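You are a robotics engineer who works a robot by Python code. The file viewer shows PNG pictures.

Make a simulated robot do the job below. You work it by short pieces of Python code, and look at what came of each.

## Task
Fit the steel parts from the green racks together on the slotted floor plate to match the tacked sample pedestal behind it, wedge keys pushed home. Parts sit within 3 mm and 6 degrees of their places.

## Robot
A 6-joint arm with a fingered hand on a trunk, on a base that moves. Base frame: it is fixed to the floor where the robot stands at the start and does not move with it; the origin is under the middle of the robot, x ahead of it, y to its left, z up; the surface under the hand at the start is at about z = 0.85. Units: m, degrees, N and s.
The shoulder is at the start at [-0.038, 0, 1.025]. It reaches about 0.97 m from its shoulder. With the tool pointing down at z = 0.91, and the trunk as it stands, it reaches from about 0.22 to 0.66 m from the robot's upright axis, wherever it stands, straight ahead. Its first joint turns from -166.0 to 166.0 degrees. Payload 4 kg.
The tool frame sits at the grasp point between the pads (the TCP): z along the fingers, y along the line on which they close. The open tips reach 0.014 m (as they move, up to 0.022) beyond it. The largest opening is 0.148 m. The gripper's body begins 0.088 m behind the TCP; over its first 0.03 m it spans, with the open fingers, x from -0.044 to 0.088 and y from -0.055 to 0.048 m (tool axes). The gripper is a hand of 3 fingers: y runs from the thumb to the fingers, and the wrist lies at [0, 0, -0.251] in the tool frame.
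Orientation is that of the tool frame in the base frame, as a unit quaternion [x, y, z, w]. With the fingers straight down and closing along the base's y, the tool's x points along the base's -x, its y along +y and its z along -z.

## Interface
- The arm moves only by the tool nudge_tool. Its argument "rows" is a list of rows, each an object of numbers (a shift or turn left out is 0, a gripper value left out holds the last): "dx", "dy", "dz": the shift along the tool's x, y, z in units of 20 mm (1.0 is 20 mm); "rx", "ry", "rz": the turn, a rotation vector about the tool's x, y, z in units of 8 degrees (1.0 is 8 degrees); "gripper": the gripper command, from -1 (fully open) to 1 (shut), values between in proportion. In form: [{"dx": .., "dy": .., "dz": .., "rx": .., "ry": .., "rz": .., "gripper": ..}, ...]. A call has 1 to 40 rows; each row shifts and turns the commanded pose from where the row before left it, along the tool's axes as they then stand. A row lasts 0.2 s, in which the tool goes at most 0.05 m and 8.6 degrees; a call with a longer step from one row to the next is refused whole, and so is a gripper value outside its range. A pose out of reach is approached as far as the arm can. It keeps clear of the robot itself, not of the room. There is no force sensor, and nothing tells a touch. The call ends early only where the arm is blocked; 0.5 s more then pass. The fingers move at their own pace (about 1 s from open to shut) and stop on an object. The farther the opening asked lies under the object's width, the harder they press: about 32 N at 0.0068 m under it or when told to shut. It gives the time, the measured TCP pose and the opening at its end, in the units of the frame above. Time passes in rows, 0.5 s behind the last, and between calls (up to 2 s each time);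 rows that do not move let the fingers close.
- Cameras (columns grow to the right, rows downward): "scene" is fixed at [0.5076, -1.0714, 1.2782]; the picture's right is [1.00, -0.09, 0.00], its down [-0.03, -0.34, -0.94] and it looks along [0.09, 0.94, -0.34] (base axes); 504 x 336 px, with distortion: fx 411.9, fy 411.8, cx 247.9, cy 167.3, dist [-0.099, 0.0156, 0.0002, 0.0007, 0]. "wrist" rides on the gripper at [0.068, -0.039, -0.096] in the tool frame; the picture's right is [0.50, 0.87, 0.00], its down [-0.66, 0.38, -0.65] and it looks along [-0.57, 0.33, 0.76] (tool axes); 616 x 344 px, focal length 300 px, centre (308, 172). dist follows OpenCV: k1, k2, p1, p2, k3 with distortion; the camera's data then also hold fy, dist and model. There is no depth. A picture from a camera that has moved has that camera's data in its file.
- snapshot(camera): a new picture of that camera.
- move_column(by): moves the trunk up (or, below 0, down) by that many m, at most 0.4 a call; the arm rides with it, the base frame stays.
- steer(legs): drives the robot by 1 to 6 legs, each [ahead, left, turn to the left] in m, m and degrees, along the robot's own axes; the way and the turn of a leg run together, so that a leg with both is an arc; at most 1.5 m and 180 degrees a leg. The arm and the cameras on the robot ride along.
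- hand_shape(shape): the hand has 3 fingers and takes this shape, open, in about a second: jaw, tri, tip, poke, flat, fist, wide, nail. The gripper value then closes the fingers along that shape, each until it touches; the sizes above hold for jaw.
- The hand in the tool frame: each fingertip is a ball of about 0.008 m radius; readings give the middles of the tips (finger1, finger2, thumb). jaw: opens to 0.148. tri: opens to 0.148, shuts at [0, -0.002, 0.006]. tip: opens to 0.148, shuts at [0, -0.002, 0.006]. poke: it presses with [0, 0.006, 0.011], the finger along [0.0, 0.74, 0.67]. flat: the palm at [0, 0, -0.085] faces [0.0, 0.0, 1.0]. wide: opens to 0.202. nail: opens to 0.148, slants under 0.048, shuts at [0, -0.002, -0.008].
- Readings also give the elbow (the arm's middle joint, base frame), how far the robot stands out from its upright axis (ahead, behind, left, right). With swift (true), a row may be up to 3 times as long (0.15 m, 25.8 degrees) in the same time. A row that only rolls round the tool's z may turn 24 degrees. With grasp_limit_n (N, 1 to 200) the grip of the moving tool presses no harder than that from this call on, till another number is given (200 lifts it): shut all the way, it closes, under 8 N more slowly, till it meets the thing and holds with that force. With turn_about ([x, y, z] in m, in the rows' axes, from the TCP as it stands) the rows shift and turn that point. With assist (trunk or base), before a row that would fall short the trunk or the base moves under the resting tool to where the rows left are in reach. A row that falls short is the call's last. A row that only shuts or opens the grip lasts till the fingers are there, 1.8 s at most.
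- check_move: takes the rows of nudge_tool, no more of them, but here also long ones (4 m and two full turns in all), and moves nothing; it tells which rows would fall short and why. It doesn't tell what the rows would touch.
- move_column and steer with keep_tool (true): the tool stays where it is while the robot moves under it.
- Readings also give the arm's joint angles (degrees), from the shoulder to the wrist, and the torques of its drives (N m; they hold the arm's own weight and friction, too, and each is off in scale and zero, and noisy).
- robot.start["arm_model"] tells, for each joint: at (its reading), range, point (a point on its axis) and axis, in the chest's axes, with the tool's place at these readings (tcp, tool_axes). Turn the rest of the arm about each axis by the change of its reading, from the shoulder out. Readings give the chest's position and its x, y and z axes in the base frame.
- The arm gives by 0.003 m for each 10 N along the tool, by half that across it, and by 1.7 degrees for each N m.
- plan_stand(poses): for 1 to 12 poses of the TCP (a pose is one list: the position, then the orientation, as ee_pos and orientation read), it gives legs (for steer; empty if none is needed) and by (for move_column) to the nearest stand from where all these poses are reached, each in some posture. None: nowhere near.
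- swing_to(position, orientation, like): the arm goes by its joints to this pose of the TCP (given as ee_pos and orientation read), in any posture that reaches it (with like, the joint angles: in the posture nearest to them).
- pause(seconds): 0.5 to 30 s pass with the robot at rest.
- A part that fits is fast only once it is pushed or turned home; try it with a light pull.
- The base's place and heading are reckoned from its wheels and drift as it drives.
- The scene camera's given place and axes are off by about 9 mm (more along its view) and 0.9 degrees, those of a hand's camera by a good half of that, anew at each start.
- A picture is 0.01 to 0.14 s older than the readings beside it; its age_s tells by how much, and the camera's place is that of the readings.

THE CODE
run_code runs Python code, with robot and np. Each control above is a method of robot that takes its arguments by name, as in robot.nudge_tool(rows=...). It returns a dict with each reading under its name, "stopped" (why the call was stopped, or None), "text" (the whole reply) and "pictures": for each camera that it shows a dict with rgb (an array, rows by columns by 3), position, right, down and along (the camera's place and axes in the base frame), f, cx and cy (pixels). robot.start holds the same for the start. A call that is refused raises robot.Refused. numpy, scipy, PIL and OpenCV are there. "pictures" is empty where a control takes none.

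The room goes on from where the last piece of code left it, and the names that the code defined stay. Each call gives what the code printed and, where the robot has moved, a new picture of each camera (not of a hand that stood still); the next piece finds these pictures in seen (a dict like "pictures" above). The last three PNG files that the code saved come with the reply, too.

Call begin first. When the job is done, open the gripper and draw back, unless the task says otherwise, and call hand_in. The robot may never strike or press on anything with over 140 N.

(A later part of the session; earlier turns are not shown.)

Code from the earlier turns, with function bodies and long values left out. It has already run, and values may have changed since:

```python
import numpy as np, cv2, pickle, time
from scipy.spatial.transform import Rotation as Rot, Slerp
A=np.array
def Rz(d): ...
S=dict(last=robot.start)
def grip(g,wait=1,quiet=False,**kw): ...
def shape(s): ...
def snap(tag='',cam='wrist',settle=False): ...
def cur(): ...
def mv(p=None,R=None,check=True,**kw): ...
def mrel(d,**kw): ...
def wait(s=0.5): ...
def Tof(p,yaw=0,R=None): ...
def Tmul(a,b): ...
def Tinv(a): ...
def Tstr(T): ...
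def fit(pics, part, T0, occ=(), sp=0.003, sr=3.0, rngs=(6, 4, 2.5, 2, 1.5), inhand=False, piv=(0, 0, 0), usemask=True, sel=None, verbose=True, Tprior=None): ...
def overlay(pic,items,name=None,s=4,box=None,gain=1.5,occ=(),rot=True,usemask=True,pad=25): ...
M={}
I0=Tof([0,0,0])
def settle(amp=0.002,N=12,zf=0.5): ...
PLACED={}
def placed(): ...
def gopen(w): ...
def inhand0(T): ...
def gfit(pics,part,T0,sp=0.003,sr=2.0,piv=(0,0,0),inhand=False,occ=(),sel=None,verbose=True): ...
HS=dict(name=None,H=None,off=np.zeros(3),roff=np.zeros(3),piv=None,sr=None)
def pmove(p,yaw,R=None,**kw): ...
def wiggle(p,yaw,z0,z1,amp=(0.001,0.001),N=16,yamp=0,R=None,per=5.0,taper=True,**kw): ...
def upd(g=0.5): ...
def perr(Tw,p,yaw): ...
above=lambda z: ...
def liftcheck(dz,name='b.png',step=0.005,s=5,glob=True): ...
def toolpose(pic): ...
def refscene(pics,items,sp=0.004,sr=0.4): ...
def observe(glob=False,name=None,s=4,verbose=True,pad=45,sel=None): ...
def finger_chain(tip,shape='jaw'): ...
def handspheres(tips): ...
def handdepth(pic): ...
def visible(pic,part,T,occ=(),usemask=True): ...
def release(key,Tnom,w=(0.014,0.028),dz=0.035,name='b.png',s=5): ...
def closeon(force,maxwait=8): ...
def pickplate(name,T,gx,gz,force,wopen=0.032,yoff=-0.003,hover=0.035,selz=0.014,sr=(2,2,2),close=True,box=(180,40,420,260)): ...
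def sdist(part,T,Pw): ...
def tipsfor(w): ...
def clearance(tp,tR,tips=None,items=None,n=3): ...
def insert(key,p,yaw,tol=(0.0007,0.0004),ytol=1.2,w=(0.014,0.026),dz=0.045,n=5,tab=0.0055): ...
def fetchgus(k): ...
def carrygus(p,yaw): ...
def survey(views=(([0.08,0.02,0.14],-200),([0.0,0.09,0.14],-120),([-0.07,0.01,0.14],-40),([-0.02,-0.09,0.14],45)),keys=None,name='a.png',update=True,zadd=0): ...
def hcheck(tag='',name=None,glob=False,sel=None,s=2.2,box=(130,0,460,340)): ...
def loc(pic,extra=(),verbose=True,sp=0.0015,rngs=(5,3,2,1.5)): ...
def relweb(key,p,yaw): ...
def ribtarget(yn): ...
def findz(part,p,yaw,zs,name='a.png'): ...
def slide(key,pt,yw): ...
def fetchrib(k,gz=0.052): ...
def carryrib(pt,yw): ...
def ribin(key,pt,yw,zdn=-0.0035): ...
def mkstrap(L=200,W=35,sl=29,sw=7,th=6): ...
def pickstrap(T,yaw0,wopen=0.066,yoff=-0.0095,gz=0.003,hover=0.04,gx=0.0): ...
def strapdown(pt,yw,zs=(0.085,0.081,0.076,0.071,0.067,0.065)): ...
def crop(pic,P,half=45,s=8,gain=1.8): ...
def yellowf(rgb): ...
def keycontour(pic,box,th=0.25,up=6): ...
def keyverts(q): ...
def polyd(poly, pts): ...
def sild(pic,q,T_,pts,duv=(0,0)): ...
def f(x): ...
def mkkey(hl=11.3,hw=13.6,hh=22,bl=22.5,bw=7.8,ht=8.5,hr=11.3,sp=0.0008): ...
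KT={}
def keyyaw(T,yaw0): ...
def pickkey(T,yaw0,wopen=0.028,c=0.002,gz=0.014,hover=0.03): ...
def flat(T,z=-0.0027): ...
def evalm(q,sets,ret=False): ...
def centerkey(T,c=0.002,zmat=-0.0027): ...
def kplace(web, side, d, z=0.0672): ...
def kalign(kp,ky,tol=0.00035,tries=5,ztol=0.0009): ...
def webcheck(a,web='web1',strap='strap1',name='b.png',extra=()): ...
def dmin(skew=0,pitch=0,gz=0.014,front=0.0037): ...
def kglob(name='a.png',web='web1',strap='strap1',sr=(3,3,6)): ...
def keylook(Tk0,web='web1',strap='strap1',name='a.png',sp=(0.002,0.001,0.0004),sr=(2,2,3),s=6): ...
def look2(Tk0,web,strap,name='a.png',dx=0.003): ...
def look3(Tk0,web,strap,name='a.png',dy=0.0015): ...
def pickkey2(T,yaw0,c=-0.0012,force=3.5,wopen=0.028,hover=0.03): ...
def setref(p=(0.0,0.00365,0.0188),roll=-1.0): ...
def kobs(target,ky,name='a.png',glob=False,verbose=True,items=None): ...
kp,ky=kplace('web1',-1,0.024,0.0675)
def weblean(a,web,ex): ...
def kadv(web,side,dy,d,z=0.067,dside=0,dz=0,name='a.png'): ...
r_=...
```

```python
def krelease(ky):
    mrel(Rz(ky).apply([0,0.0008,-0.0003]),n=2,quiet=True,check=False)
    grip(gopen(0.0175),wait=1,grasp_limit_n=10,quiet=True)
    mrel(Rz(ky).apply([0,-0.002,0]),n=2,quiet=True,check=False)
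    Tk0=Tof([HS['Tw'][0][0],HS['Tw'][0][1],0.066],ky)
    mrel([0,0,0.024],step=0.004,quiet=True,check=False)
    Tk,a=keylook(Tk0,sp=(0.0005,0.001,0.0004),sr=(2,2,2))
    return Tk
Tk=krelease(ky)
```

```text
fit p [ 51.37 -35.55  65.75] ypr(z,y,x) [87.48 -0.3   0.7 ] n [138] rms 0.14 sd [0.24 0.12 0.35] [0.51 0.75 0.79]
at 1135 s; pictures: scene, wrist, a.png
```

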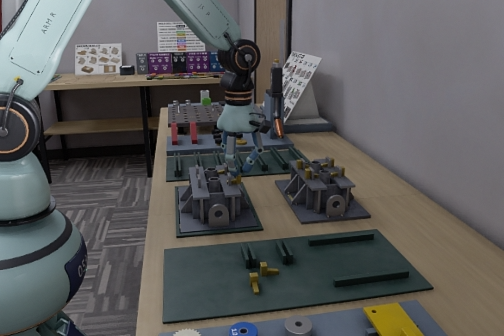

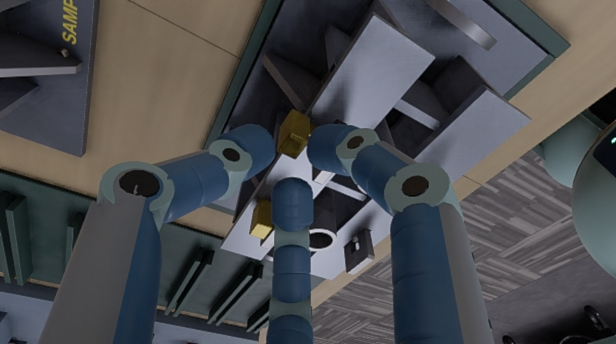

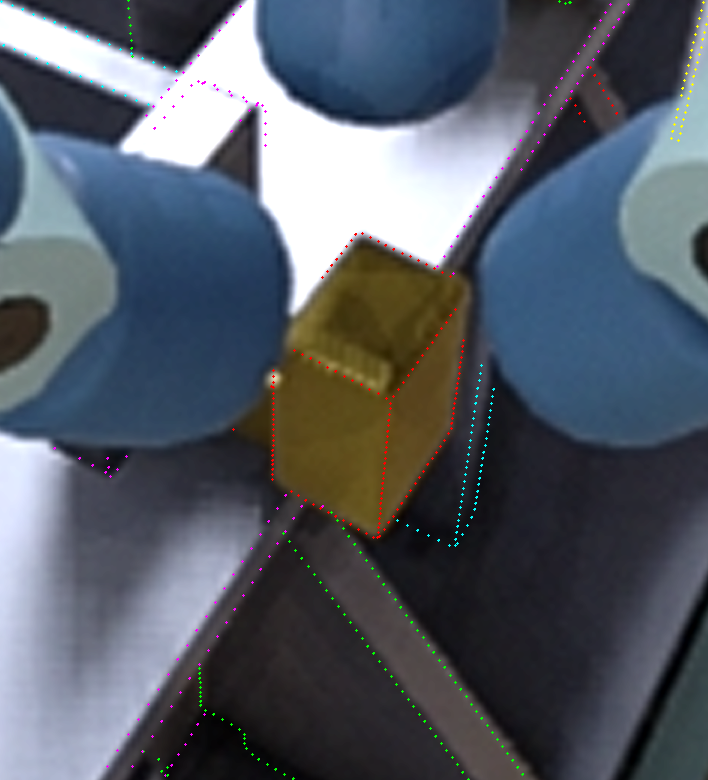

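```python
def khome(web,side,Tk,over=0.0015):
    sx=1 if web=='web1' else -1; ky=90.0*sx; strap='strap'+web[-1]
    y=PLACED[web][0][1]+side*0.035; y=0.5*(y+Tk[0][1]); face=abs(PLACED[web][0][0])+0.003
    mv([sx*0.082,y,0.135],ky,step=0.01,quiet=True); shape('poke'); wait(0.6)
    mv([sx*0.079,y,0.105],ky,step=0.01,quiet=True); mv([sx*0.079,y,0.082],ky,step=0.005,quiet=True); settle(0.001,8)
    a=snap(); loc(a,extra=[(M['key'],Tk)]); off=cur()[0]-toolpose(a)[0]
    xk=abs(Tk[0][0])
    for xt in (0.068,0.063,0.059,face+0.0195,face+0.019-over):
        mv(A([sx*xt,y,0.081])+off,ky,step=0.0012,quiet=True,check=False)
        Tg=Tof([sx*max(min(xk,xt-0.019),face-0.002),y,0.066],ky)
        Tk,gap,res,a=look3(Tg,web,strap); xk=abs(Tk[0][0])
        off=0.6*off+0.4*(cur()[0]-toolpose(a)[0])
        ln=Rot.from_matrix(res[web][1]).as_euler('ZYX',degrees=True)[2]
        if ln>0.9: break
    return Tk,gap,ln
Tk,gap,ln=khome('web1',-1,Tk)
```

```text
poke 0.0 [[0.0149, 0.0076, -0.0285], [-0.0157, 0.0087, -0.0309], [-0.0002, 0.0027, 0.0067]]
loc: true-cmd [-0.97 -0.09 -0.35] [ 0.   -0.06 -0.02]
cmd [ 69.  -35.   81.3] tcp [ 68.3 -35.4  80.3] | key p [ 49.12 -35.37  65.9 ] ypr(z,y,x) [88.79 -0.12 -0.01] | gap 10.3 | web x 35.0 lean -0.7 tq [-0.68, -16.92, -1.4, -4.6] [-0.0003, -0.0001, 0.0054]
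cmd [ 63.8 -34.9  81.6] tcp [ 64.  -35.8  80.4] | key p [ 44.83 -35.28  65.93] ypr(z,y,x) [89.03 -0.07  0.05] | gap 7.3 | web x 34.9 lean 0.3 tq [-0.99, -17.27, -1.4, -4.57] [-0.0003, -0.0001, 0.0054]
cmd [ 59.4 -34.7  81.9] tcp [ 60.5 -35.6  80.7] | key p [ 41.35 -35.13  65.95] ypr(z,y,x) [89.35 -0.17 -0.06] | gap 3.9 | web x 34.9 lean 0.4 tq [-1.71, -17.02, -1.52, -4.75] [-0.0003, -0.0001, 0.0054]
cmd [ 57.2 -34.5  82. ] tcp [ 57.4 -35.1  80.6] | key p [ 38.33 -34.88  66.01] ypr(z,y,x) [89.66 -0.13 -0.18] | gap 0.8 | web x 35.0 lean 0.4 tq [-1.45, -16.93, -1.52, -4.59] [-0.0003, -0.0001, 0.0054]
cmd [ 55.2 -34.5  82.2] tcp [ 56.1 -33.8  80.4] | key p [ 37.55 -34.82  66.06] ypr(z,y,x) [90.5   0.05 -0.17] | gap 0.1 | web x 35.1 lean 0.5 tq [-1.29, -16.88, -1.5, -4.6] [-0.0003, -0.0001, 0.0054]
at 1148 s; pictures: scene, wrist, a.png
```

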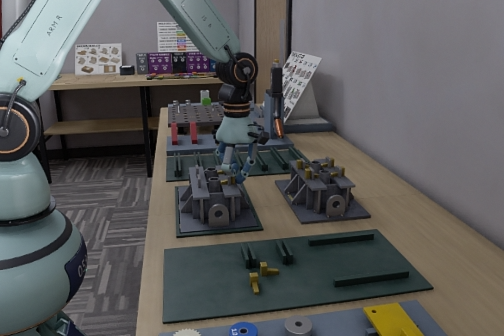

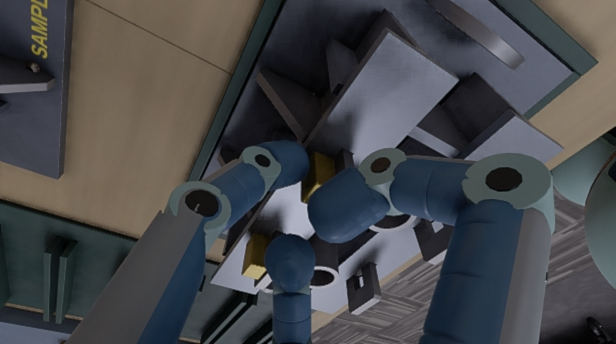

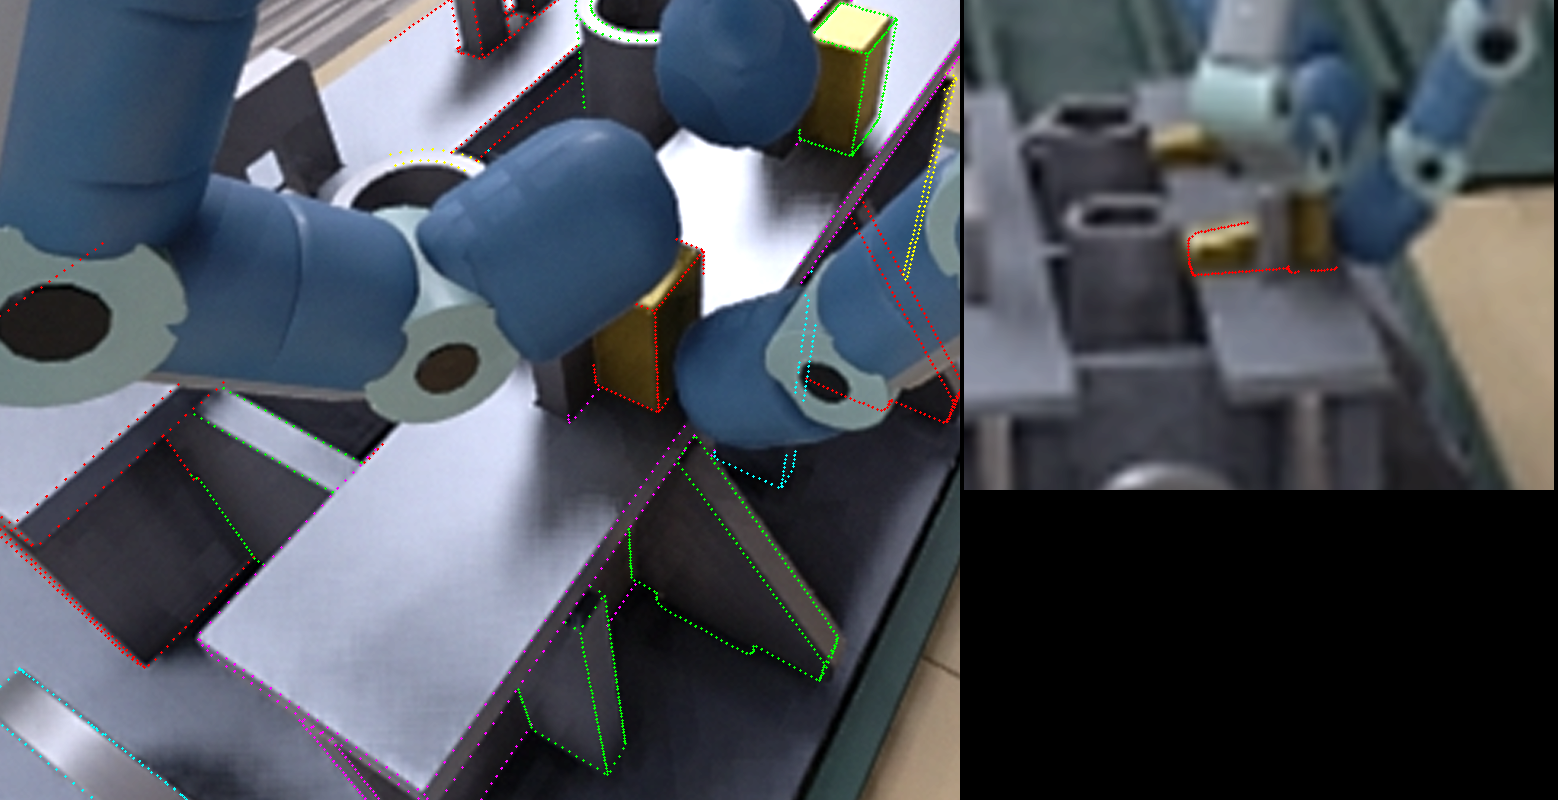

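```python
mrel([-0.0015,0,0],n=3,quiet=True,check=False)
Tk,gap,res,a=look3(Tof([0.036,-0.035,0.066],90),'web1','strap1',name=None)
mv([0.066,-0.035,0.082],90,step=0.0015,quiet=True,check=False); mv([0.07,-0.035,0.14],90,step=0.01)
PLACED['keyB']=Tof([0.0380,-0.0348,0.066],90)
shape('wide')
VW=(([0.01,-0.05,0.135],60),([-0.05,0.0,0.135],-30),([0.0,0.06,0.135],-120),([0.07,0.0,0.135],-210))
ps,out=survey(VW,None,'a.png',update=False)
```

```text
cmd [ 53.7 -34.5  82.2] tcp [ 54.  -34.3  80.4] | key p [ 35.84 -34.69  66.04] ypr(z,y,x) [90.37 -0.02 -0.27] | gap -0.3 | web x 34.9 lean 1.6 tq [-1.35, -16.39, -1.35, -4.49] [-0.0003, -0.0001, 0.0054]
t 1153 p [ 69.6 -34.5 138.4] err [-0.4  0.5 -1.6] erot [-0.01 -0.16  0.11] w 0.0 
wide 0.1982 [[0.093, 0.0526, -0.0102], [-0.0932, 0.053, -0.0101], [0.0001, -0.1074, -0.0124]]
loc: true-cmd [ 0.42 -2.42 -0.14] [ 0.03 -0.02  0.1 ]
loc: true-cmd [ 0.39 -2.39 -0.03] [0.02 0.07 0.1 ]
loc: true-cmd [ 1.21 -0.78  0.11] [-0.15  0.09  0.07]
loc: true-cmd [ 1.1  -1.14 -0.8 ] [-0.01 -0.01  0.1 ]
tube1 fit p [ 0.16 34.45 -4.59] ypr(z,y,x) [0.   0.09 0.05] n [177, 139, 212, 139] rms 0.21 sd [0.13 0.37 0.09] [0.27 0.1  0.01]
tube2 fit p [  0.1  -34.27  -4.58] ypr(z,y,x) [-0.    0.02  0.11] n [212, 145, 174, 139] rms 0.21 sd [0.12 0.32 0.08] [0.24 0.1  0.01]
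lug1 fit p [  -0.69 -116.09   -0.32] ypr(z,y,x) [-0.4   1.43 -0.48] n [0, 94, 96, 103] rms 0.21 sd [0.43 0.3  0.17] [0.45 0.85 0.36]
lug2 fit p [  0.81 116.5   -0.18] ypr(z,y,x) [179.02   0.02  -0.66] n [103, 104, 0, 84] rms 0.24 sd [0.51 0.31 0.18] [0.46 1.01 0.37]
gus1 fit p [56.95 34.94  0.24] ypr(z,y,x) [ 0.15 -0.02 -0.15] n [64, 0, 68, 127] rms 0.13 sd [0.24 0.45 0.35] [0.68 0.57 0.91]
gus2 fit p [ 56.94 -34.97   0.13] ypr(z,y,x) [ 0.28  0.1  -0.03] n [65, 0, 67, 145] rms 0.14 sd [0.23 0.21 0.34] [0.38 0.58 0.39]
gus3 fit p [-56.63  34.74   0.2 ] ypr(z,y,x) [-179.84   -0.82    0.32] n [54, 134, 50, 0] rms 0.18 sd [0.25 0.28 0.39] [0.46 0.82 0.54]
gus4 fit p [-56.41 -34.69   0.39] ypr(z,y,x) [179.62  -0.69  -0.17] n [54, 132, 48, 0] rms 0.17 sd [0.25 0.18 0.39] [0.37 0.84 0.34]
web1 fit p [34.8   0.34  0.03] ypr(z,y,x) [-89.81   0.03  -0.13] n [267, 330, 294, 269] rms 0.23 sd [0.13 0.13 0.09] [0.1  0.1  0.04]
web2 fit p [-35.31  -0.46   0.1 ] ypr(z,y,x) [90.05  0.11  0.28] n [290, 326, 335, 375] rms 0.24 sd [0.12 0.21 0.07] [0.15 0.09 0.05]
rib1 fit p [ -0.2  -69.98  -0.7 ] ypr(z,y,x) [-179.77   -0.16   -0.13] n [55, 162, 21, 130] rms 0.13 sd [0.3  0.2  0.14] [0.22 0.33 0.15]
rib2 fit p [-0.77 69.36 -0.58] ypr(z,y,x) [ 0.65  0.08 -0.57] n [31, 142, 50, 141] rms 0.14 sd [0.29 0.17 0.14] [0.19 0.28 0.18]
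rib3 fit p [-0.   -0.38 -0.6 ] ypr(z,y,x) [0.38 0.18 0.01] n [51, 174, 51, 161] rms 0.17 sd [0.47 0.1  0.13] [0.13 0.54 0.06]
strap1 fit p [35.17  0.49 60.06] ypr(z,y,x) [-90.03   0.03   0.02] n [449, 376, 454, 447] rms 0.16 sd [0.05 0.03 0.04] [0.18 0.04 0.02]
strap2 fit p [-35.16  -0.64  60.15] ypr(z,y,x) [90.22  0.06 -0.04] n [528, 470, 531, 396] rms 0.23 sd [0.05 0.03 0.04] [0.19 0.04 0.02]
keyA fit p [38.14 34.74 66.18] ypr(z,y,x) [89.61  0.52 -0.42] n [186, 99, 185, 191] rms 0.21 sd [0.09 0.08 0.08] [0.28 0.42 0.3 ]
keyB fit p [ 38.34 -34.71  66.18] ypr(z,y,x) [90.57 -0.78 -0.51] n [182, 100, 186, 188] rms 0.20 sd [0.09 0.08 0.08] [0.28 0.42 0.3 ]
at 1166 s; pictures: scene, wrist, a.png
```

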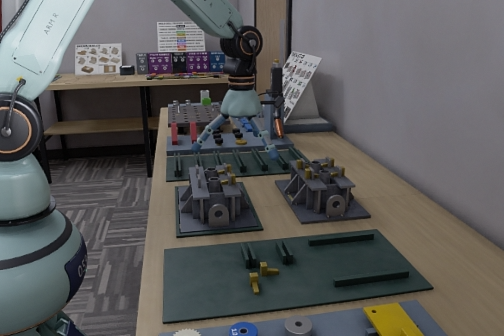

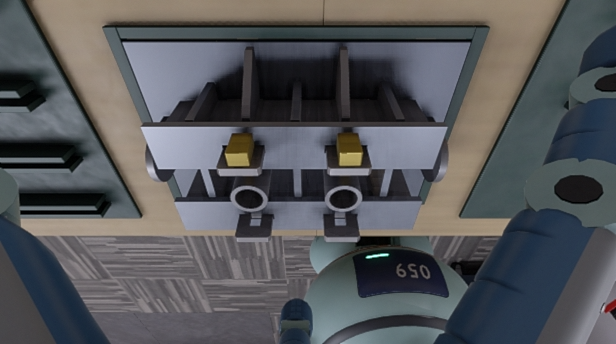

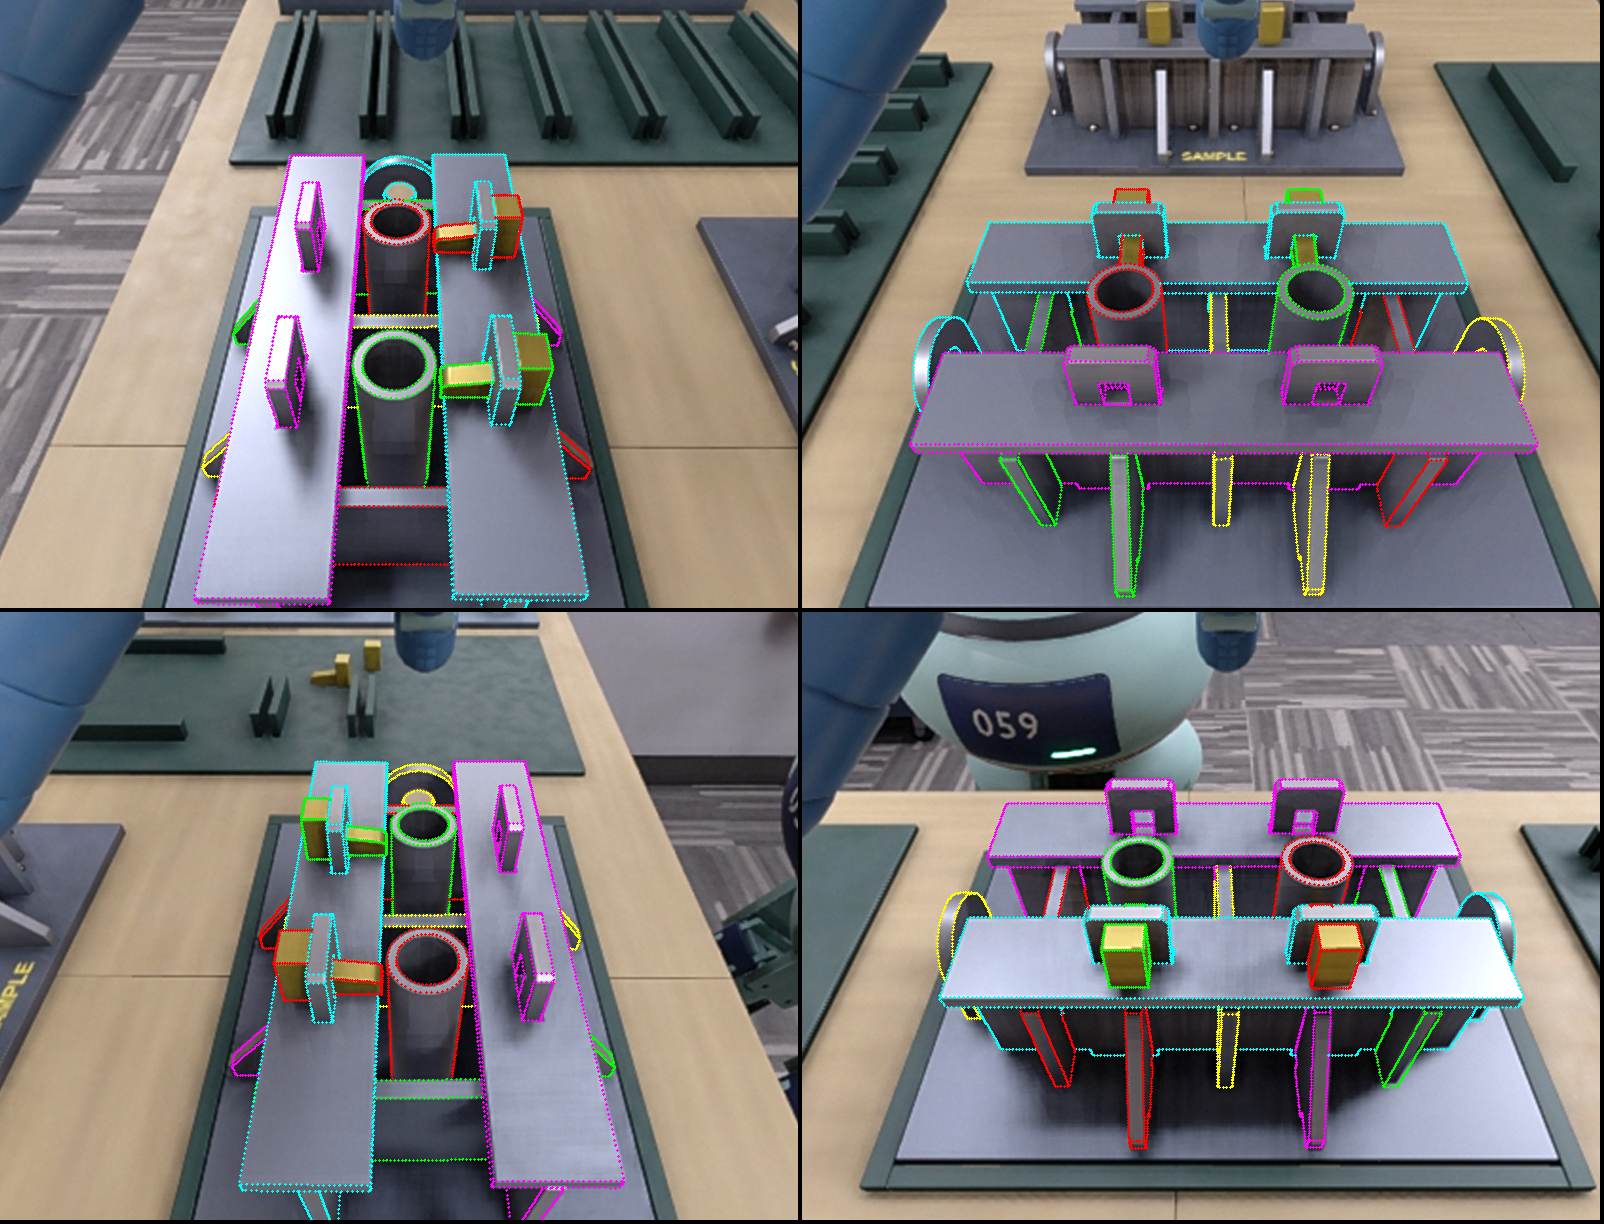

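```python
for k in ('rib1','rib2','rib3','strap1','strap2','keyA','keyB','gus1','gus2','gus3','gus4'): PLACED[k]=out[k]
PLACED['web2']=Tof([-0.0350,-0.00045,0.0],90.05); PLACED['web1']=Tof([0.0349,0.00034,0.0],-89.9)
mv([0.06,0.0,0.16],-93,step=0.02); mv([0.055,-0.31,0.14],-93,step=0.025); shape('jaw')
pickkey2(KT['key2'],-93)
```

```text
t 1169 p [ 59.   -0.  161.2] err [-1.  -0.   1.2] erot [-0.09 -0.08 -0.21] w 0.2009 
t 1172 p [  56.2 -311.   140.7] err [ 1.2 -1.   0.7] erot [-0.01 -0.16 -0.05] w 0.2009 
jaw 0.1477 [[0.0722, 0.0406, 0.0051], [-0.0721, 0.0422, 0.0049], [-0.0004, -0.0818, 0.006]]
g 0.6216216216216216 w 0.0272 tips [[0.0178, 0.0103, 0.0051], [-0.0175, 0.0105, 0.006], [-0.0001, -0.0224, 0.0054]] None
t 1177 p [  60.  -314.8   78.8] err [ 1.3 -2.   1.5] erot [ 0.07 -0.09  0.19] w 0.0278 
t 1178 p [  60.3 -314.    49.1] err [ 1.6 -1.2  1.8] erot [-0.09 -0.07  0.19] w 0.0278 
fit p [  61.95 -312.14   -2.81] ypr(z,y,x) [-92.94   0.01   0.03] n [207] rms 0.20 sd [0.18 0.11 0.28] [0.1  0.1  0.51]
t 1182 p [  60.1 -310.7   17.1] err [ 2.4  1.3 -0.1] erot [-0.09 -0.08 -0.11] w 0.0278 
fit p [  62.16 -312.85   -2.72] ypr(z,y,x) [-93.54   0.01  -0.01] n [214] rms 0.18 sd [0.25 0.12 0.3 ] [0.1  0.1  0.41]
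grip point in tool [-0.4 -1.9  6.4] p [-0.49  3.52 20.38] ypr(z,y,x) [-179.47    0.    179.95]
closed w 0.0109 [[0.0125, 0.0077, 0.0048], [-0.0119, 0.0074, 0.0062], [0.0, -0.0141, 0.0057]]
closed H p [-0.24  4.09 20.47] ypr(z,y,x) [-178.71   -0.61  179.27] w 0.0109 [[0.0125, 0.0077, 0.0048], [-0.0119, 0.0074, 0.0062], [0.0, -0.0141, 0.0057]] -18.37
at 1187 s; pictures: scene, wrist, a.png
```

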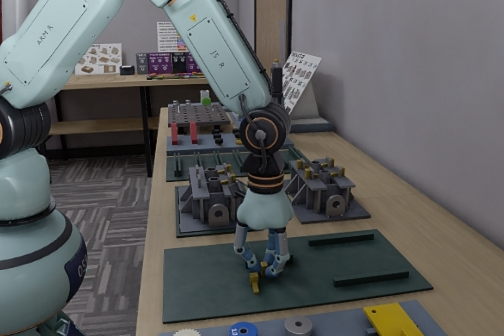

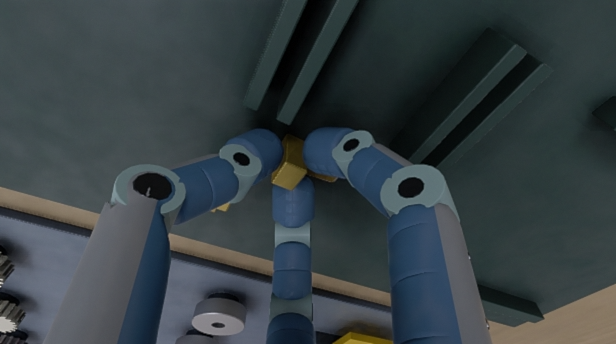

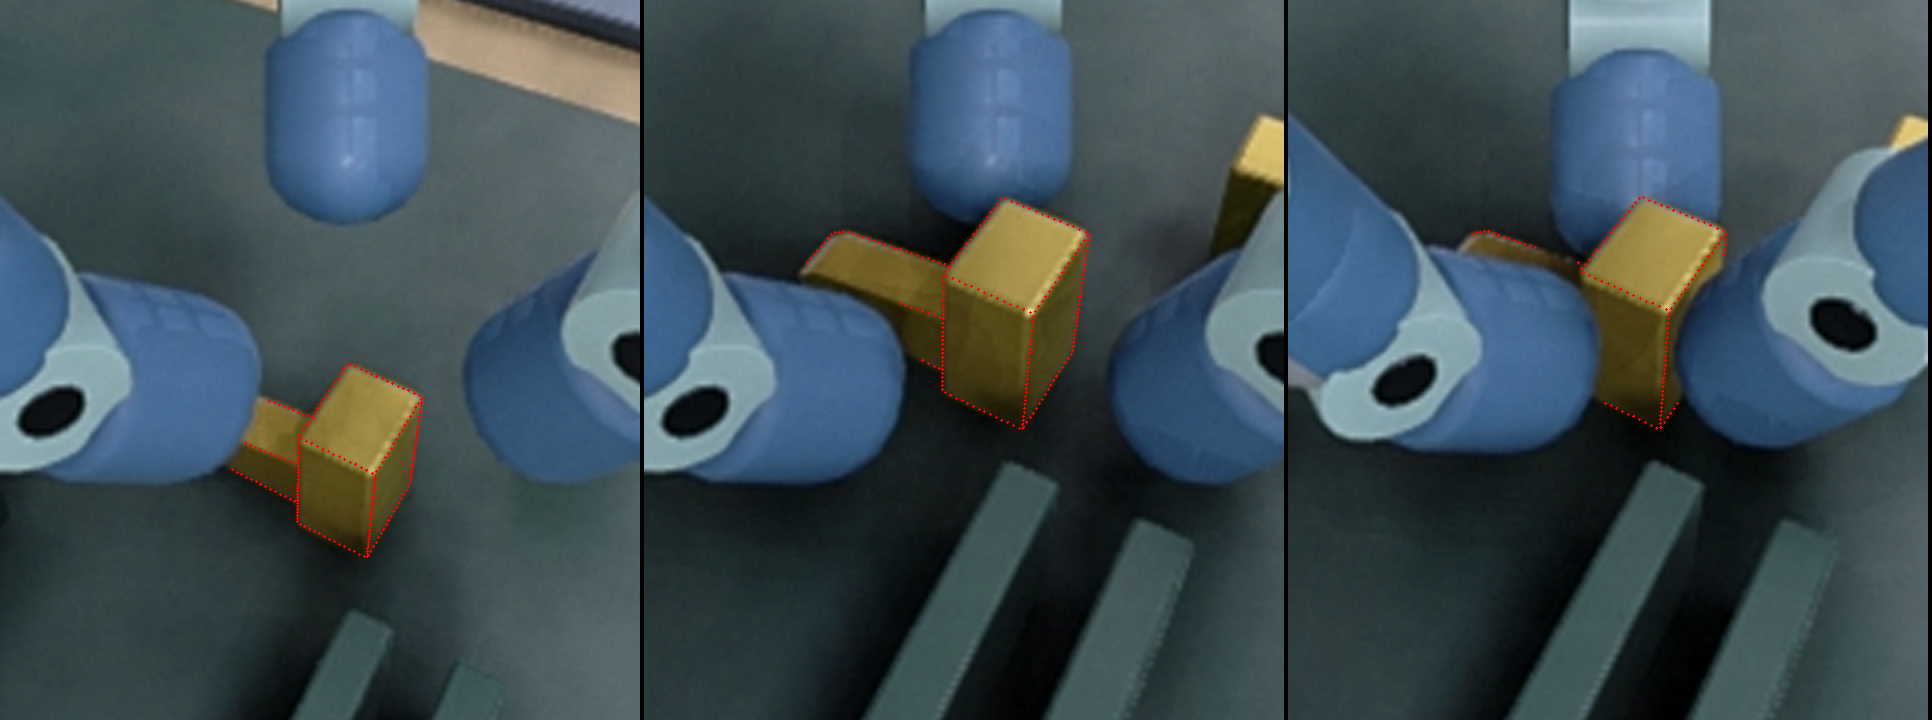

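```python
def anchor(H):
    # slide the in-hand pose along the view ray half way to x=0 (between the fingers)
    ray=H[0]+H[1]@A([0,0,0.012])-A([0.0794,-0.0374,-0.0981]); ray/=np.linalg.norm(ray)
    hc=(H[0]+H[1]@A([0,-0.002,0.014]))[0]
    return (H[0]-ray*(0.7*hc/ray[0]),H[1])
HS['Href']=anchor(HS['H']); HS['H']=HS['Href']; print(Tstr(HS['Href']))
HS['sr']=[1.5,1.5,3]
mrel([0,0,0.012],step=0.004); hcheck('12mm',glob=True)
mrel([0,0,0.11],step=0.015)
mv([-0.08,-0.035,0.135],-90,step=0.018); hcheck('over',name='b.png',glob=True,s=4,box=(220,60,380,240))
HS['H']=HS['Href']
HS['off']=np.zeros(3); HS['roff']=np.zeros(3)
kp,ky=kplace('web2',-1,0.029,0.078)
pmove(kp+[0,0,0.02],ky,step=0.01); pmove(kp,ky,step=0.005); settle(0.001,8)
kobs(kp,ky,None); kobs(kp,ky,None); upd(1.0)
kp,ky=kplace('web2',-1,0.027,0.070); pmove(kp,ky,step=0.003,quiet=True); kobs(kp,ky,None); upd(0.5)
kp,ky=kplace('web2',-1,0.0243,0.0675); print(kalign(kp,ky)); e,er,tip=kobs(kp,ky); print(S['last']['joint angles'])
```

```text
p [ 0.    3.96 20.14] ypr(z,y,x) [-178.71   -0.61  179.27]
t 1188 p [  59.9 -312.4   28.9] err [ 2.1 -0.4 -0.3] erot [-0.09 -0.08 -0.11] w 0.0109 
12mm H p [-0.11  4.05 20.35] ypr(z,y,x) [-178.67   -0.6   179.17] w 0.0109 [[0.0125, 0.0077, 0.0048], [-0.0119, 0.0074, 0.0062], [0.0, -0.0141, 0.0057]] -17.71
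t 1190 p [  57.8 -312.   144.6] err [ 0.  -0.   5.4] erot [-0.01 -0.16 -0.11] w 0.0109 
t 1194 p [-79.2 -34.2 137.8] err [0.8 0.8 2.8] erot [ 0.01  0.16 -0.21] w 0.011 
over H p [-0.65  4.42 21.09] ypr(z,y,x) [ 178.9    -0.56 -178.44] w 0.011 [[0.0123, 0.0062, 0.0063], [-0.0119, 0.0074, 0.0062], [0.0, -0.0141, 0.0057]] -10.3
t 1195 p [-70.5 -34.7 119.8] err [0.7 0.6 1.7] erot [-0.06  0.27  0.04] w 0.011 
t 1196 p [-69.9 -35.6  99.4] err [ 1.3 -0.2  1.3] erot [-0.07  0.11  0.2 ] w 0.0115 
 err(side,fwd,up) [1.56 2.66 0.3 ] tip [1.3  2.65 0.67] rot [1.  0.  0.6] H p [-0.02  4.16 19.99] ypr(z,y,x) [-179.19   -0.62 -179.59] (13.4, 'web2', 'f1.0.2') -3.97
 err(side,fwd,up) [1.54 2.71 0.34] tip [1.11 2.7  0.83] rot [1.3 0.  1.1] H p [-0.01  4.21 19.94] ypr(z,y,x) [-179.65   -0.65 -179.29] (13.4, 'web2', 'f1.0.2') -3.97
 err(side,fwd,up) [-1.1  -0.92  1.44] tip [-1.28 -0.92  1.57] rot [0.3 0.2 0.4] H p [ 0.01  4.23 19.93] ypr(z,y,x) [-179.98   -0.69 -179.24] (12.1, 'web2', 'f1.0.5') -4.76
 err(side,fwd,up) [-0.48 -0.63  1.26] tip [-0.72 -0.63  1.33] rot [ 0.2 -0.2  0.6] H p [ 0.09  4.19 19.92] ypr(z,y,x) [ 179.33   -0.77 -179.2 ] (8.8, 'strap2', 'f1.0.0') -4.23
 err(side,fwd,up) [-0.17  0.19 -0.2 ] tip [-0.31  0.19 -0.26] rot [-0.1 -0.   0.4] H p [ 0.1   4.24 19.89] ypr(z,y,x) [ 179.09   -0.83 -179.04] (7.1, 'strap2', 'f1.0.0') -4.07
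True
 err(side,fwd,up) [-0.19  0.24 -0.17] tip [-0.4   0.24 -0.16] rot [0.  0.  0.5] H p [ 0.12  4.28 19.86] ypr(z,y,x) [ 178.9    -0.9  -178.88] (7.1, 'strap2', 'f1.0.0') -4.07
[-22.7, 8.9, 0.0, 133.2, -6.3, 32.3, 28.7]
at 1201 s; pictures: scene, wrist, b.png, a.png
```

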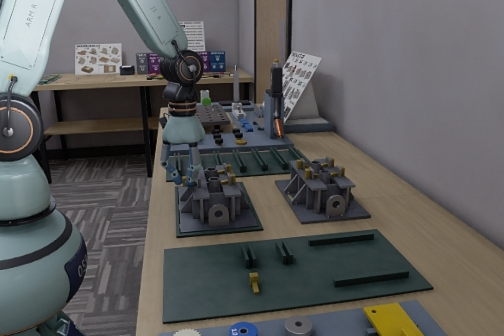

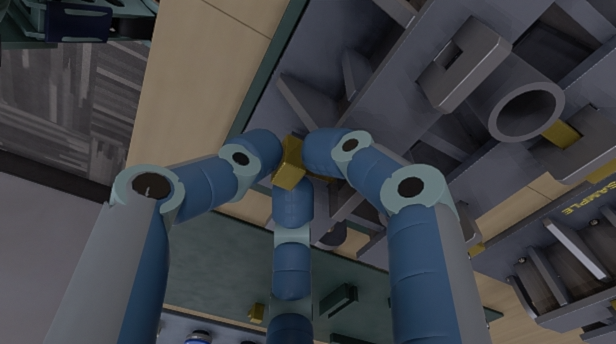

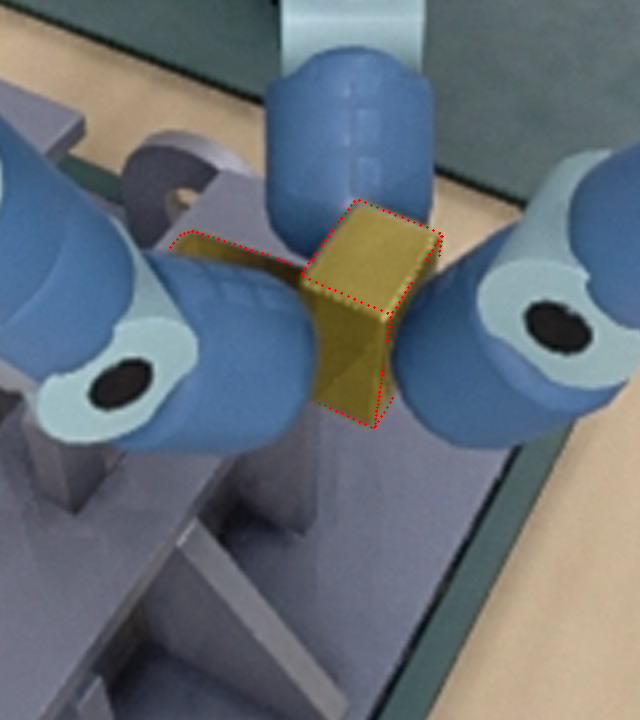

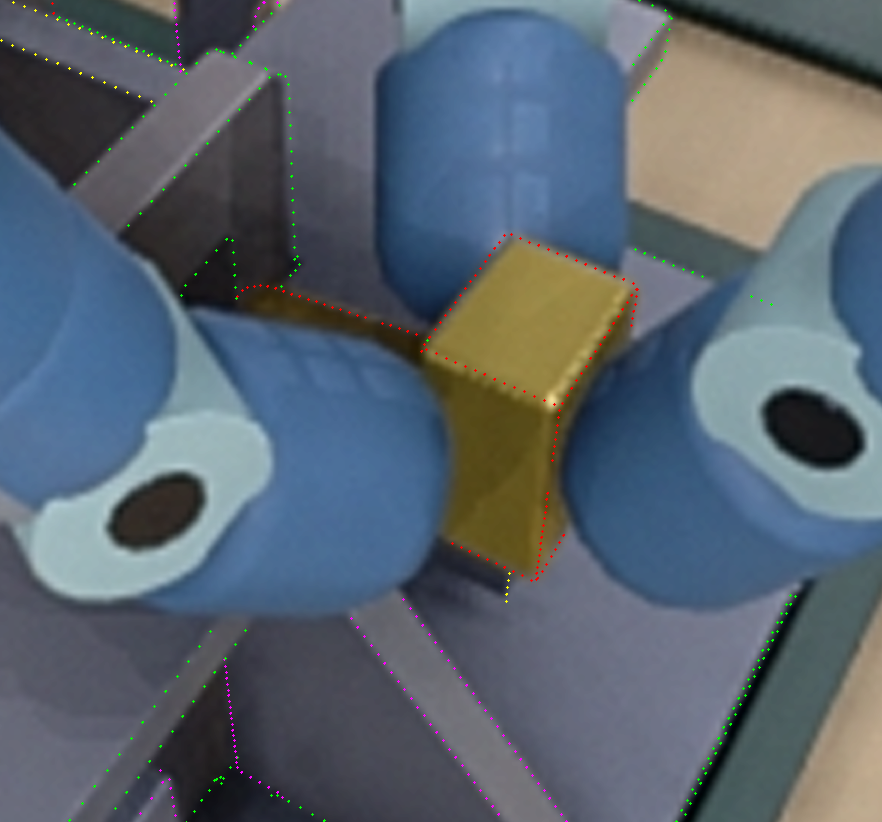

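```python
def kfeed(web,side,tip):
    r_=kadv(web,side,0.0048,0.0193,dside=-0.8*tip[0],dz=-0.0003)
    if abs(r_[3])>0.7 or r_[4]>0.0212: print('blocked?'); return False
    r_=kadv(web,side,0.003,0.0165,dside=-0.5*r_[0][0],dz=-0.5*r_[0][2])
    if abs(r_[3])>0.7: print('blocked?'); return False
    r_=kadv(web,side,min(0.003,r_[4]-0.0138),0.014,dside=-0.5*r_[0][0],dz=-0.5*r_[0][2])
    return r_[4]<0.0148
print(kfeed('web2',-1,tip))
```

```text
err(side,fwd,up) [-0.08 -0.93  1.11] tip [-0.22 -0.93  1.22] rot [0.3 0.1 0.4] H p [ 0.15  4.37 19.84] ypr(z,y,x) [ 179.03   -0.95 -178.65] (4.8, 'web2', 'f0.0.5') -4.24
   web p [-34.64  -0.33  -0.31] ypr(z,y,x) [90.17  0.03 -0.06] gap 20.6
 err(side,fwd,up) [-0.14 -1.88  0.91] tip [-0.41 -1.88  0.9 ] rot [-0.   0.1  0.7] H p [ 0.22  4.29 19.89] ypr(z,y,x) [ 178.74   -1.02 -178.97] (3.1, 'web2', 'f0.0.4') -4.4
   web p [-34.77  -0.36  -0.23] ypr(z,y,x) [90.13  0.06 -0.03] gap 18.7
 err(side,fwd,up) [ 0.34  0.83 -0.22] tip [ 0.23  0.83 -0.31] rot [-0.2  0.2  0.3] H p [ 0.19  4.17 19.91] ypr(z,y,x) [ 179.1    -1.05 -179.17] (-1.7, 'web2', 'f0.0.3') -4.09
   web p [-34.47  -0.36  -0.03] ypr(z,y,x) [90.08  0.05 -0.25] gap 13.5
True
at 1203 s; pictures: scene, wrist, a.png
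```

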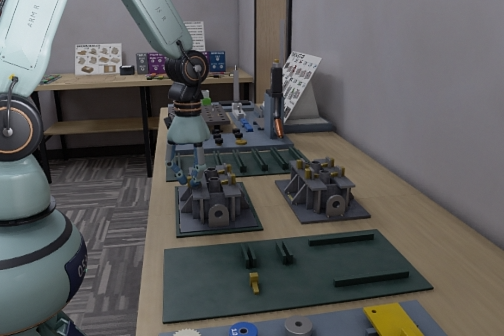

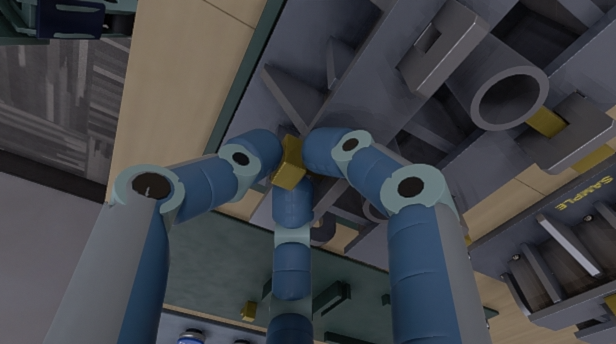

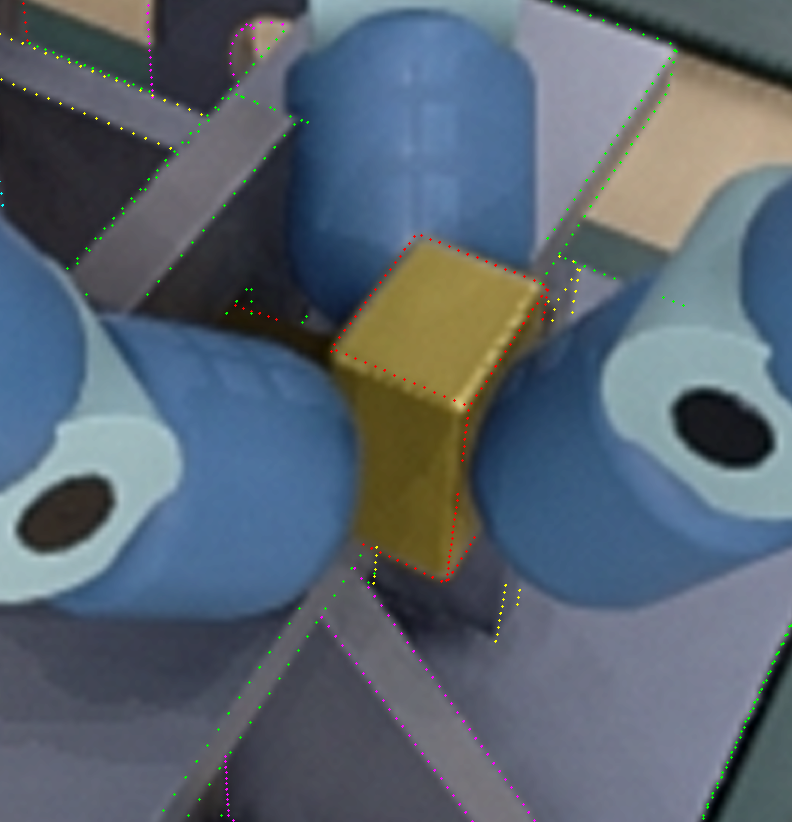

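```python
def krelease(ky,fwd=0.0008):
    mrel(Rz(ky).apply([0,fwd,-0.0005]),n=2,quiet=True,check=False)
    grip(gopen(0.0175),wait=1,grasp_limit_n=10,quiet=True)
    mrel(Rz(ky).apply([0,-0.002,0]),n=2,quiet=True,check=False)
    Tk0=Tof([HS['Tw'][0][0],HS['Tw'][0][1],0.066],ky)
    mrel([0,0,0.024],step=0.004,quiet=True,check=False)
    Tk,a=keylook(Tk0,sp=(0.0005,0.001,0.0004),sr=(2,2,2),name='b.png')
    return Tk
Tk=krelease(ky,0.0)
if abs(Tk[0][2]-0.066)<0.001 and abs(Tk[0][0])<0.0535:
    Tk,gap,ln=khome('web2',-1,Tk)
```

```text
fit p [-52.05 -35.99  65.87] ypr(z,y,x) [-89.49  -0.09  11.45] n [171] rms 0.22 sd [0.26 0.09 0.37] [0.44 0.97 0.6 ]
poke 0.0002 [[0.0151, 0.0089, -0.0306], [-0.0158, 0.0085, -0.0305], [-0.0002, 0.0027, 0.0054]]
loc: true-cmd [ 1.78 -1.55  1.21] [0.   0.07 0.09]
cmd [-69.8 -34.2  79.8] tcp [-69.6 -36.3  82. ] | key p [-50.68 -35.83  65.97] ypr(z,y,x) [-89.45  -0.19  -0.08] | gap 12.9 | web x -34.8 lean -0.1 tq [-0.77, -11.94, -1.25, -4.36] [0.0001, -0.0007, 0.0049]
cmd [-64.1 -33.9  79.4] tcp [-61.9 -35.4  81.3] | key p [-42.91 -35.68  65.95] ypr(z,y,x) [-90.19  -0.27   0.05] | gap 5.1 | web x -34.7 lean -0.1 tq [-1.12, -12.48, -1.39, -3.74] [0.0001, -0.0007, 0.0049]
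cmd [-60.6 -34.1  79.2] tcp [-59.8 -36.   80.8] | key p [-41.01 -35.77  65.98] ypr(z,y,x) [-89.71  -0.15   0.03] | gap 3.2 | web x -34.6 lean -0.2 tq [-1.3, -12.37, -1.42, -4.28] [0.0001, -0.0007, 0.0049]
cmd [-58.8 -33.9  79.3] tcp [-57.7 -35.7  80.7] | key p [-38.87 -35.72  65.96] ypr(z,y,x) [-89.91  -0.17  -0.01] | gap 1.1 | web x -34.6 lean -0.2 tq [-1.4, -12.2, -1.36, -4.38] [0.0001, -0.0007, 0.0049]
cmd [-56.7 -34.   79.4] tcp [-56.1 -35.   81.2] | key p [-37.63 -35.64  65.93] ypr(z,y,x) [-90.32  -0.22   0.25] | gap -0.1 | web x -34.6 lean -0.2 tq [-1.04, -12.57, -1.3, -4.55] [0.0001, -0.0007, 0.0049]
at 1221 s; pictures: scene, wrist, b.png, a.png
```

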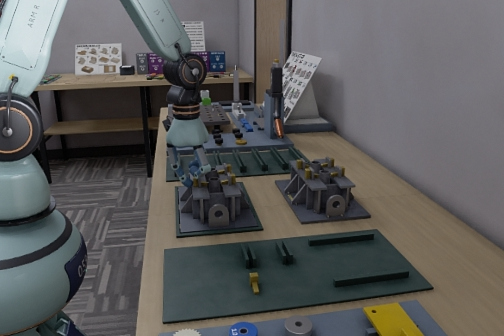

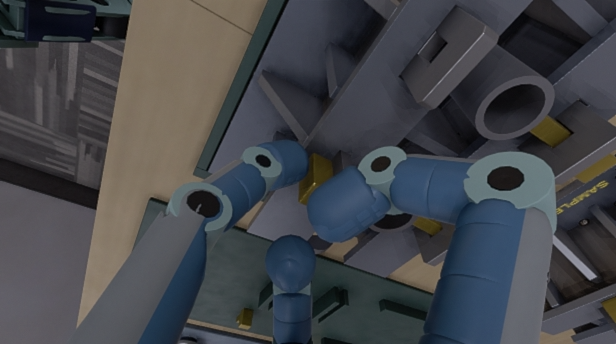

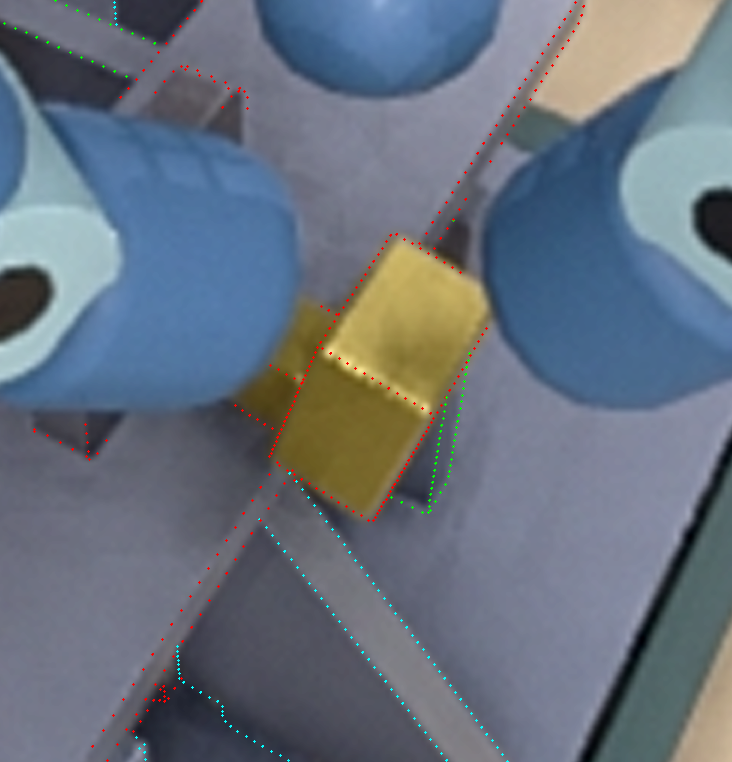

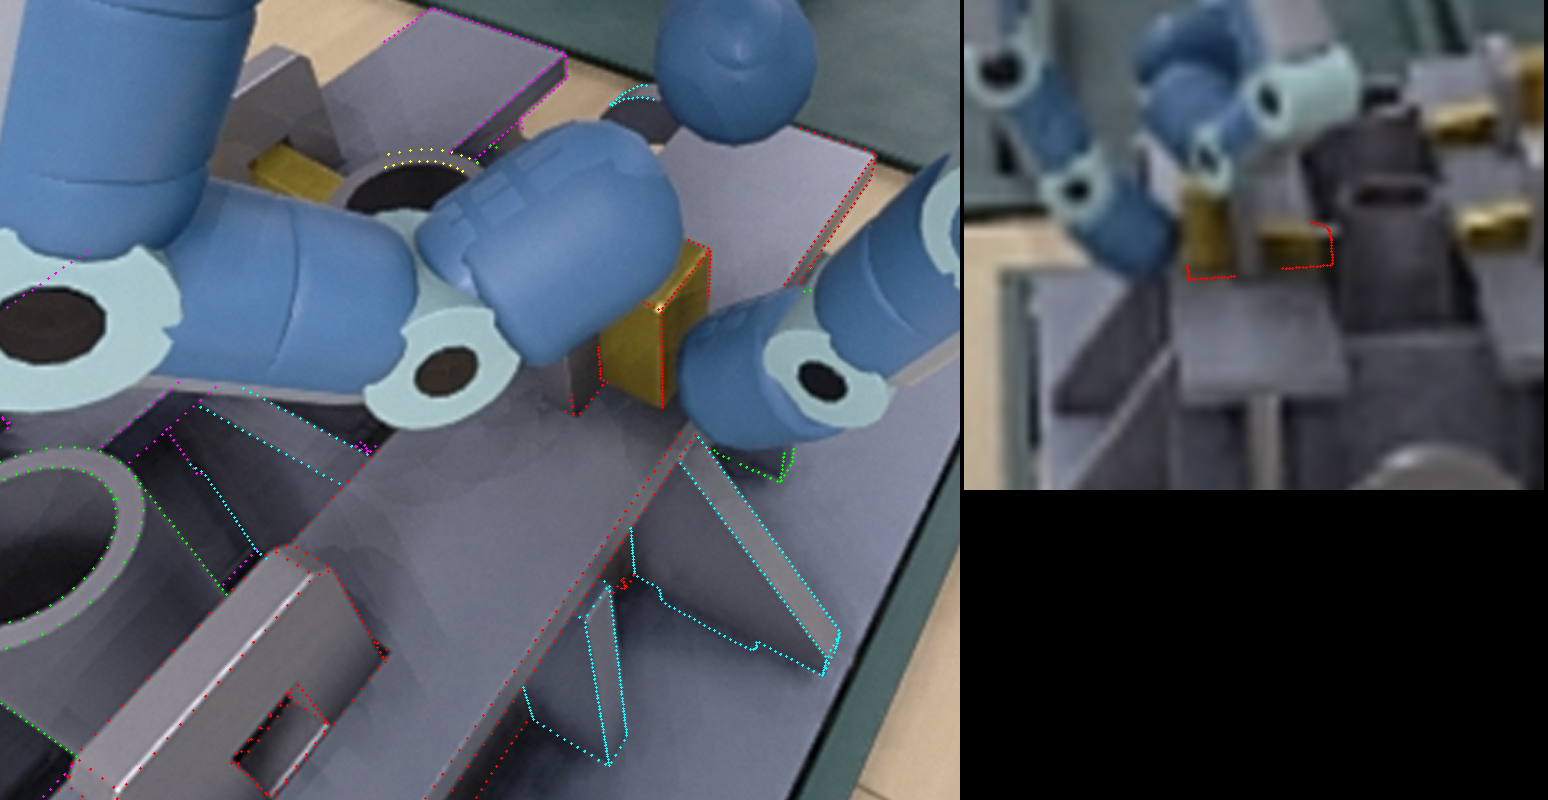

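```python
mrel([0.0018,0,0],n=3,quiet=True,check=False)
Tk,gap,res,a=look3(Tof([-0.036,-0.0355,0.066],-90),'web2','strap2',name=None)
mv([-0.066,-0.034,0.081],-90,step=0.0015,quiet=True,check=False); mv([-0.07,-0.035,0.15],-90,step=0.01)
PLACED['keyC']=Tof([-0.0381,-0.0356,0.066],-90)
shape('jaw')
mv([0.035,-0.34,0.14],-182,step=0.025)
pickkey2(KT['key3'],-182)
```

```text
cmd [-54.9 -34.   79.4] tcp [-54.6 -34.8  81. ] | key p [-37.59 -35.61  65.96] ypr(z,y,x) [-89.26  -0.22   0.04] | gap -0.2 | web x -34.7 lean -0.1 tq [-0.26, -12.45, -1.3, -5.23] [-0.0003, -0.0013, 0.006]
t 1226 p [-70.7 -35.3 152.3] err [-0.7 -0.3  2.3] erot [ 0.01  0.16 -0.21] w 0.0002 
jaw 0.1437 [[0.0691, 0.0397, 0.0063], [-0.0695, 0.0398, 0.0052], [-0.0001, -0.0792, 0.007]]
t 1230 p [  34.1 -340.9  142.9] err [-0.9 -0.9  2.9] erot [ 0.01  0.11 -0.41] w 0.1477 
g 0.6216216216216216 w 0.0286 tips [[0.0193, 0.0104, 0.0064], [-0.0178, 0.0108, 0.005], [0.0011, -0.0217, 0.0058]] None
t 1234 p [  33.2 -342.5   78.4] err [-1.1 -0.1  1.1] erot [0.01 0.11 0.27] w 0.0287 
t 1236 p [  34.8 -343.8   49.7] err [ 0.5 -1.4  2.4] erot [0.01 0.11 0.27] w 0.0287 
fit p [  33.21 -346.6    -2.79] ypr(z,y,x) [178.4    0.01   0.02] n [204] rms 0.19 sd [0.2  0.1  0.28] [0.1  0.1  0.51]
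t 1239 p [  34.4 -343.6   19.1] err [ 1.1 -1.2  1.9] erot [-0.11  0.12 -0.12] w 0.0287 
fit p [  33.96 -346.66   -3.14] ypr(z,y,x) [178.69   0.     0.01] n [194] rms 0.18 sd [0.27 0.14 0.32] [0.1  0.1  0.42]
grip point in tool [ 0.3 -1.3  8. ] p [ 0.35  4.06 22.06] ypr(z,y,x) [179.67  -0.02 179.88]
fit p [  33.33 -346.29   -3.04] ypr(z,y,x) [178.74   0.    -0.  ] n [207] rms 0.17 sd [0.27 0.14 0.32] [0.1  0.1  0.39]
grip point in tool [-0.1 -1.2  7.1] p [-0.08  4.15 21.06] ypr(z,y,x) [179.61  -0.03 179.88]
closed w 0.0117 [[0.012, 0.0073, 0.0062], [-0.0124, 0.0073, 0.006], [0.0, -0.0144, 0.0067]]
closed H p [-0.84  3.74 21.53] ypr(z,y,x) [ 179.51    0.14 -179.95] w 0.0117 [[0.012, 0.0073, 0.0062], [-0.0124, 0.0073, 0.006], [0.0, -0.0144, 0.0067]] -17.88
at 1245 s; pictures: scene, wrist, a.png
```

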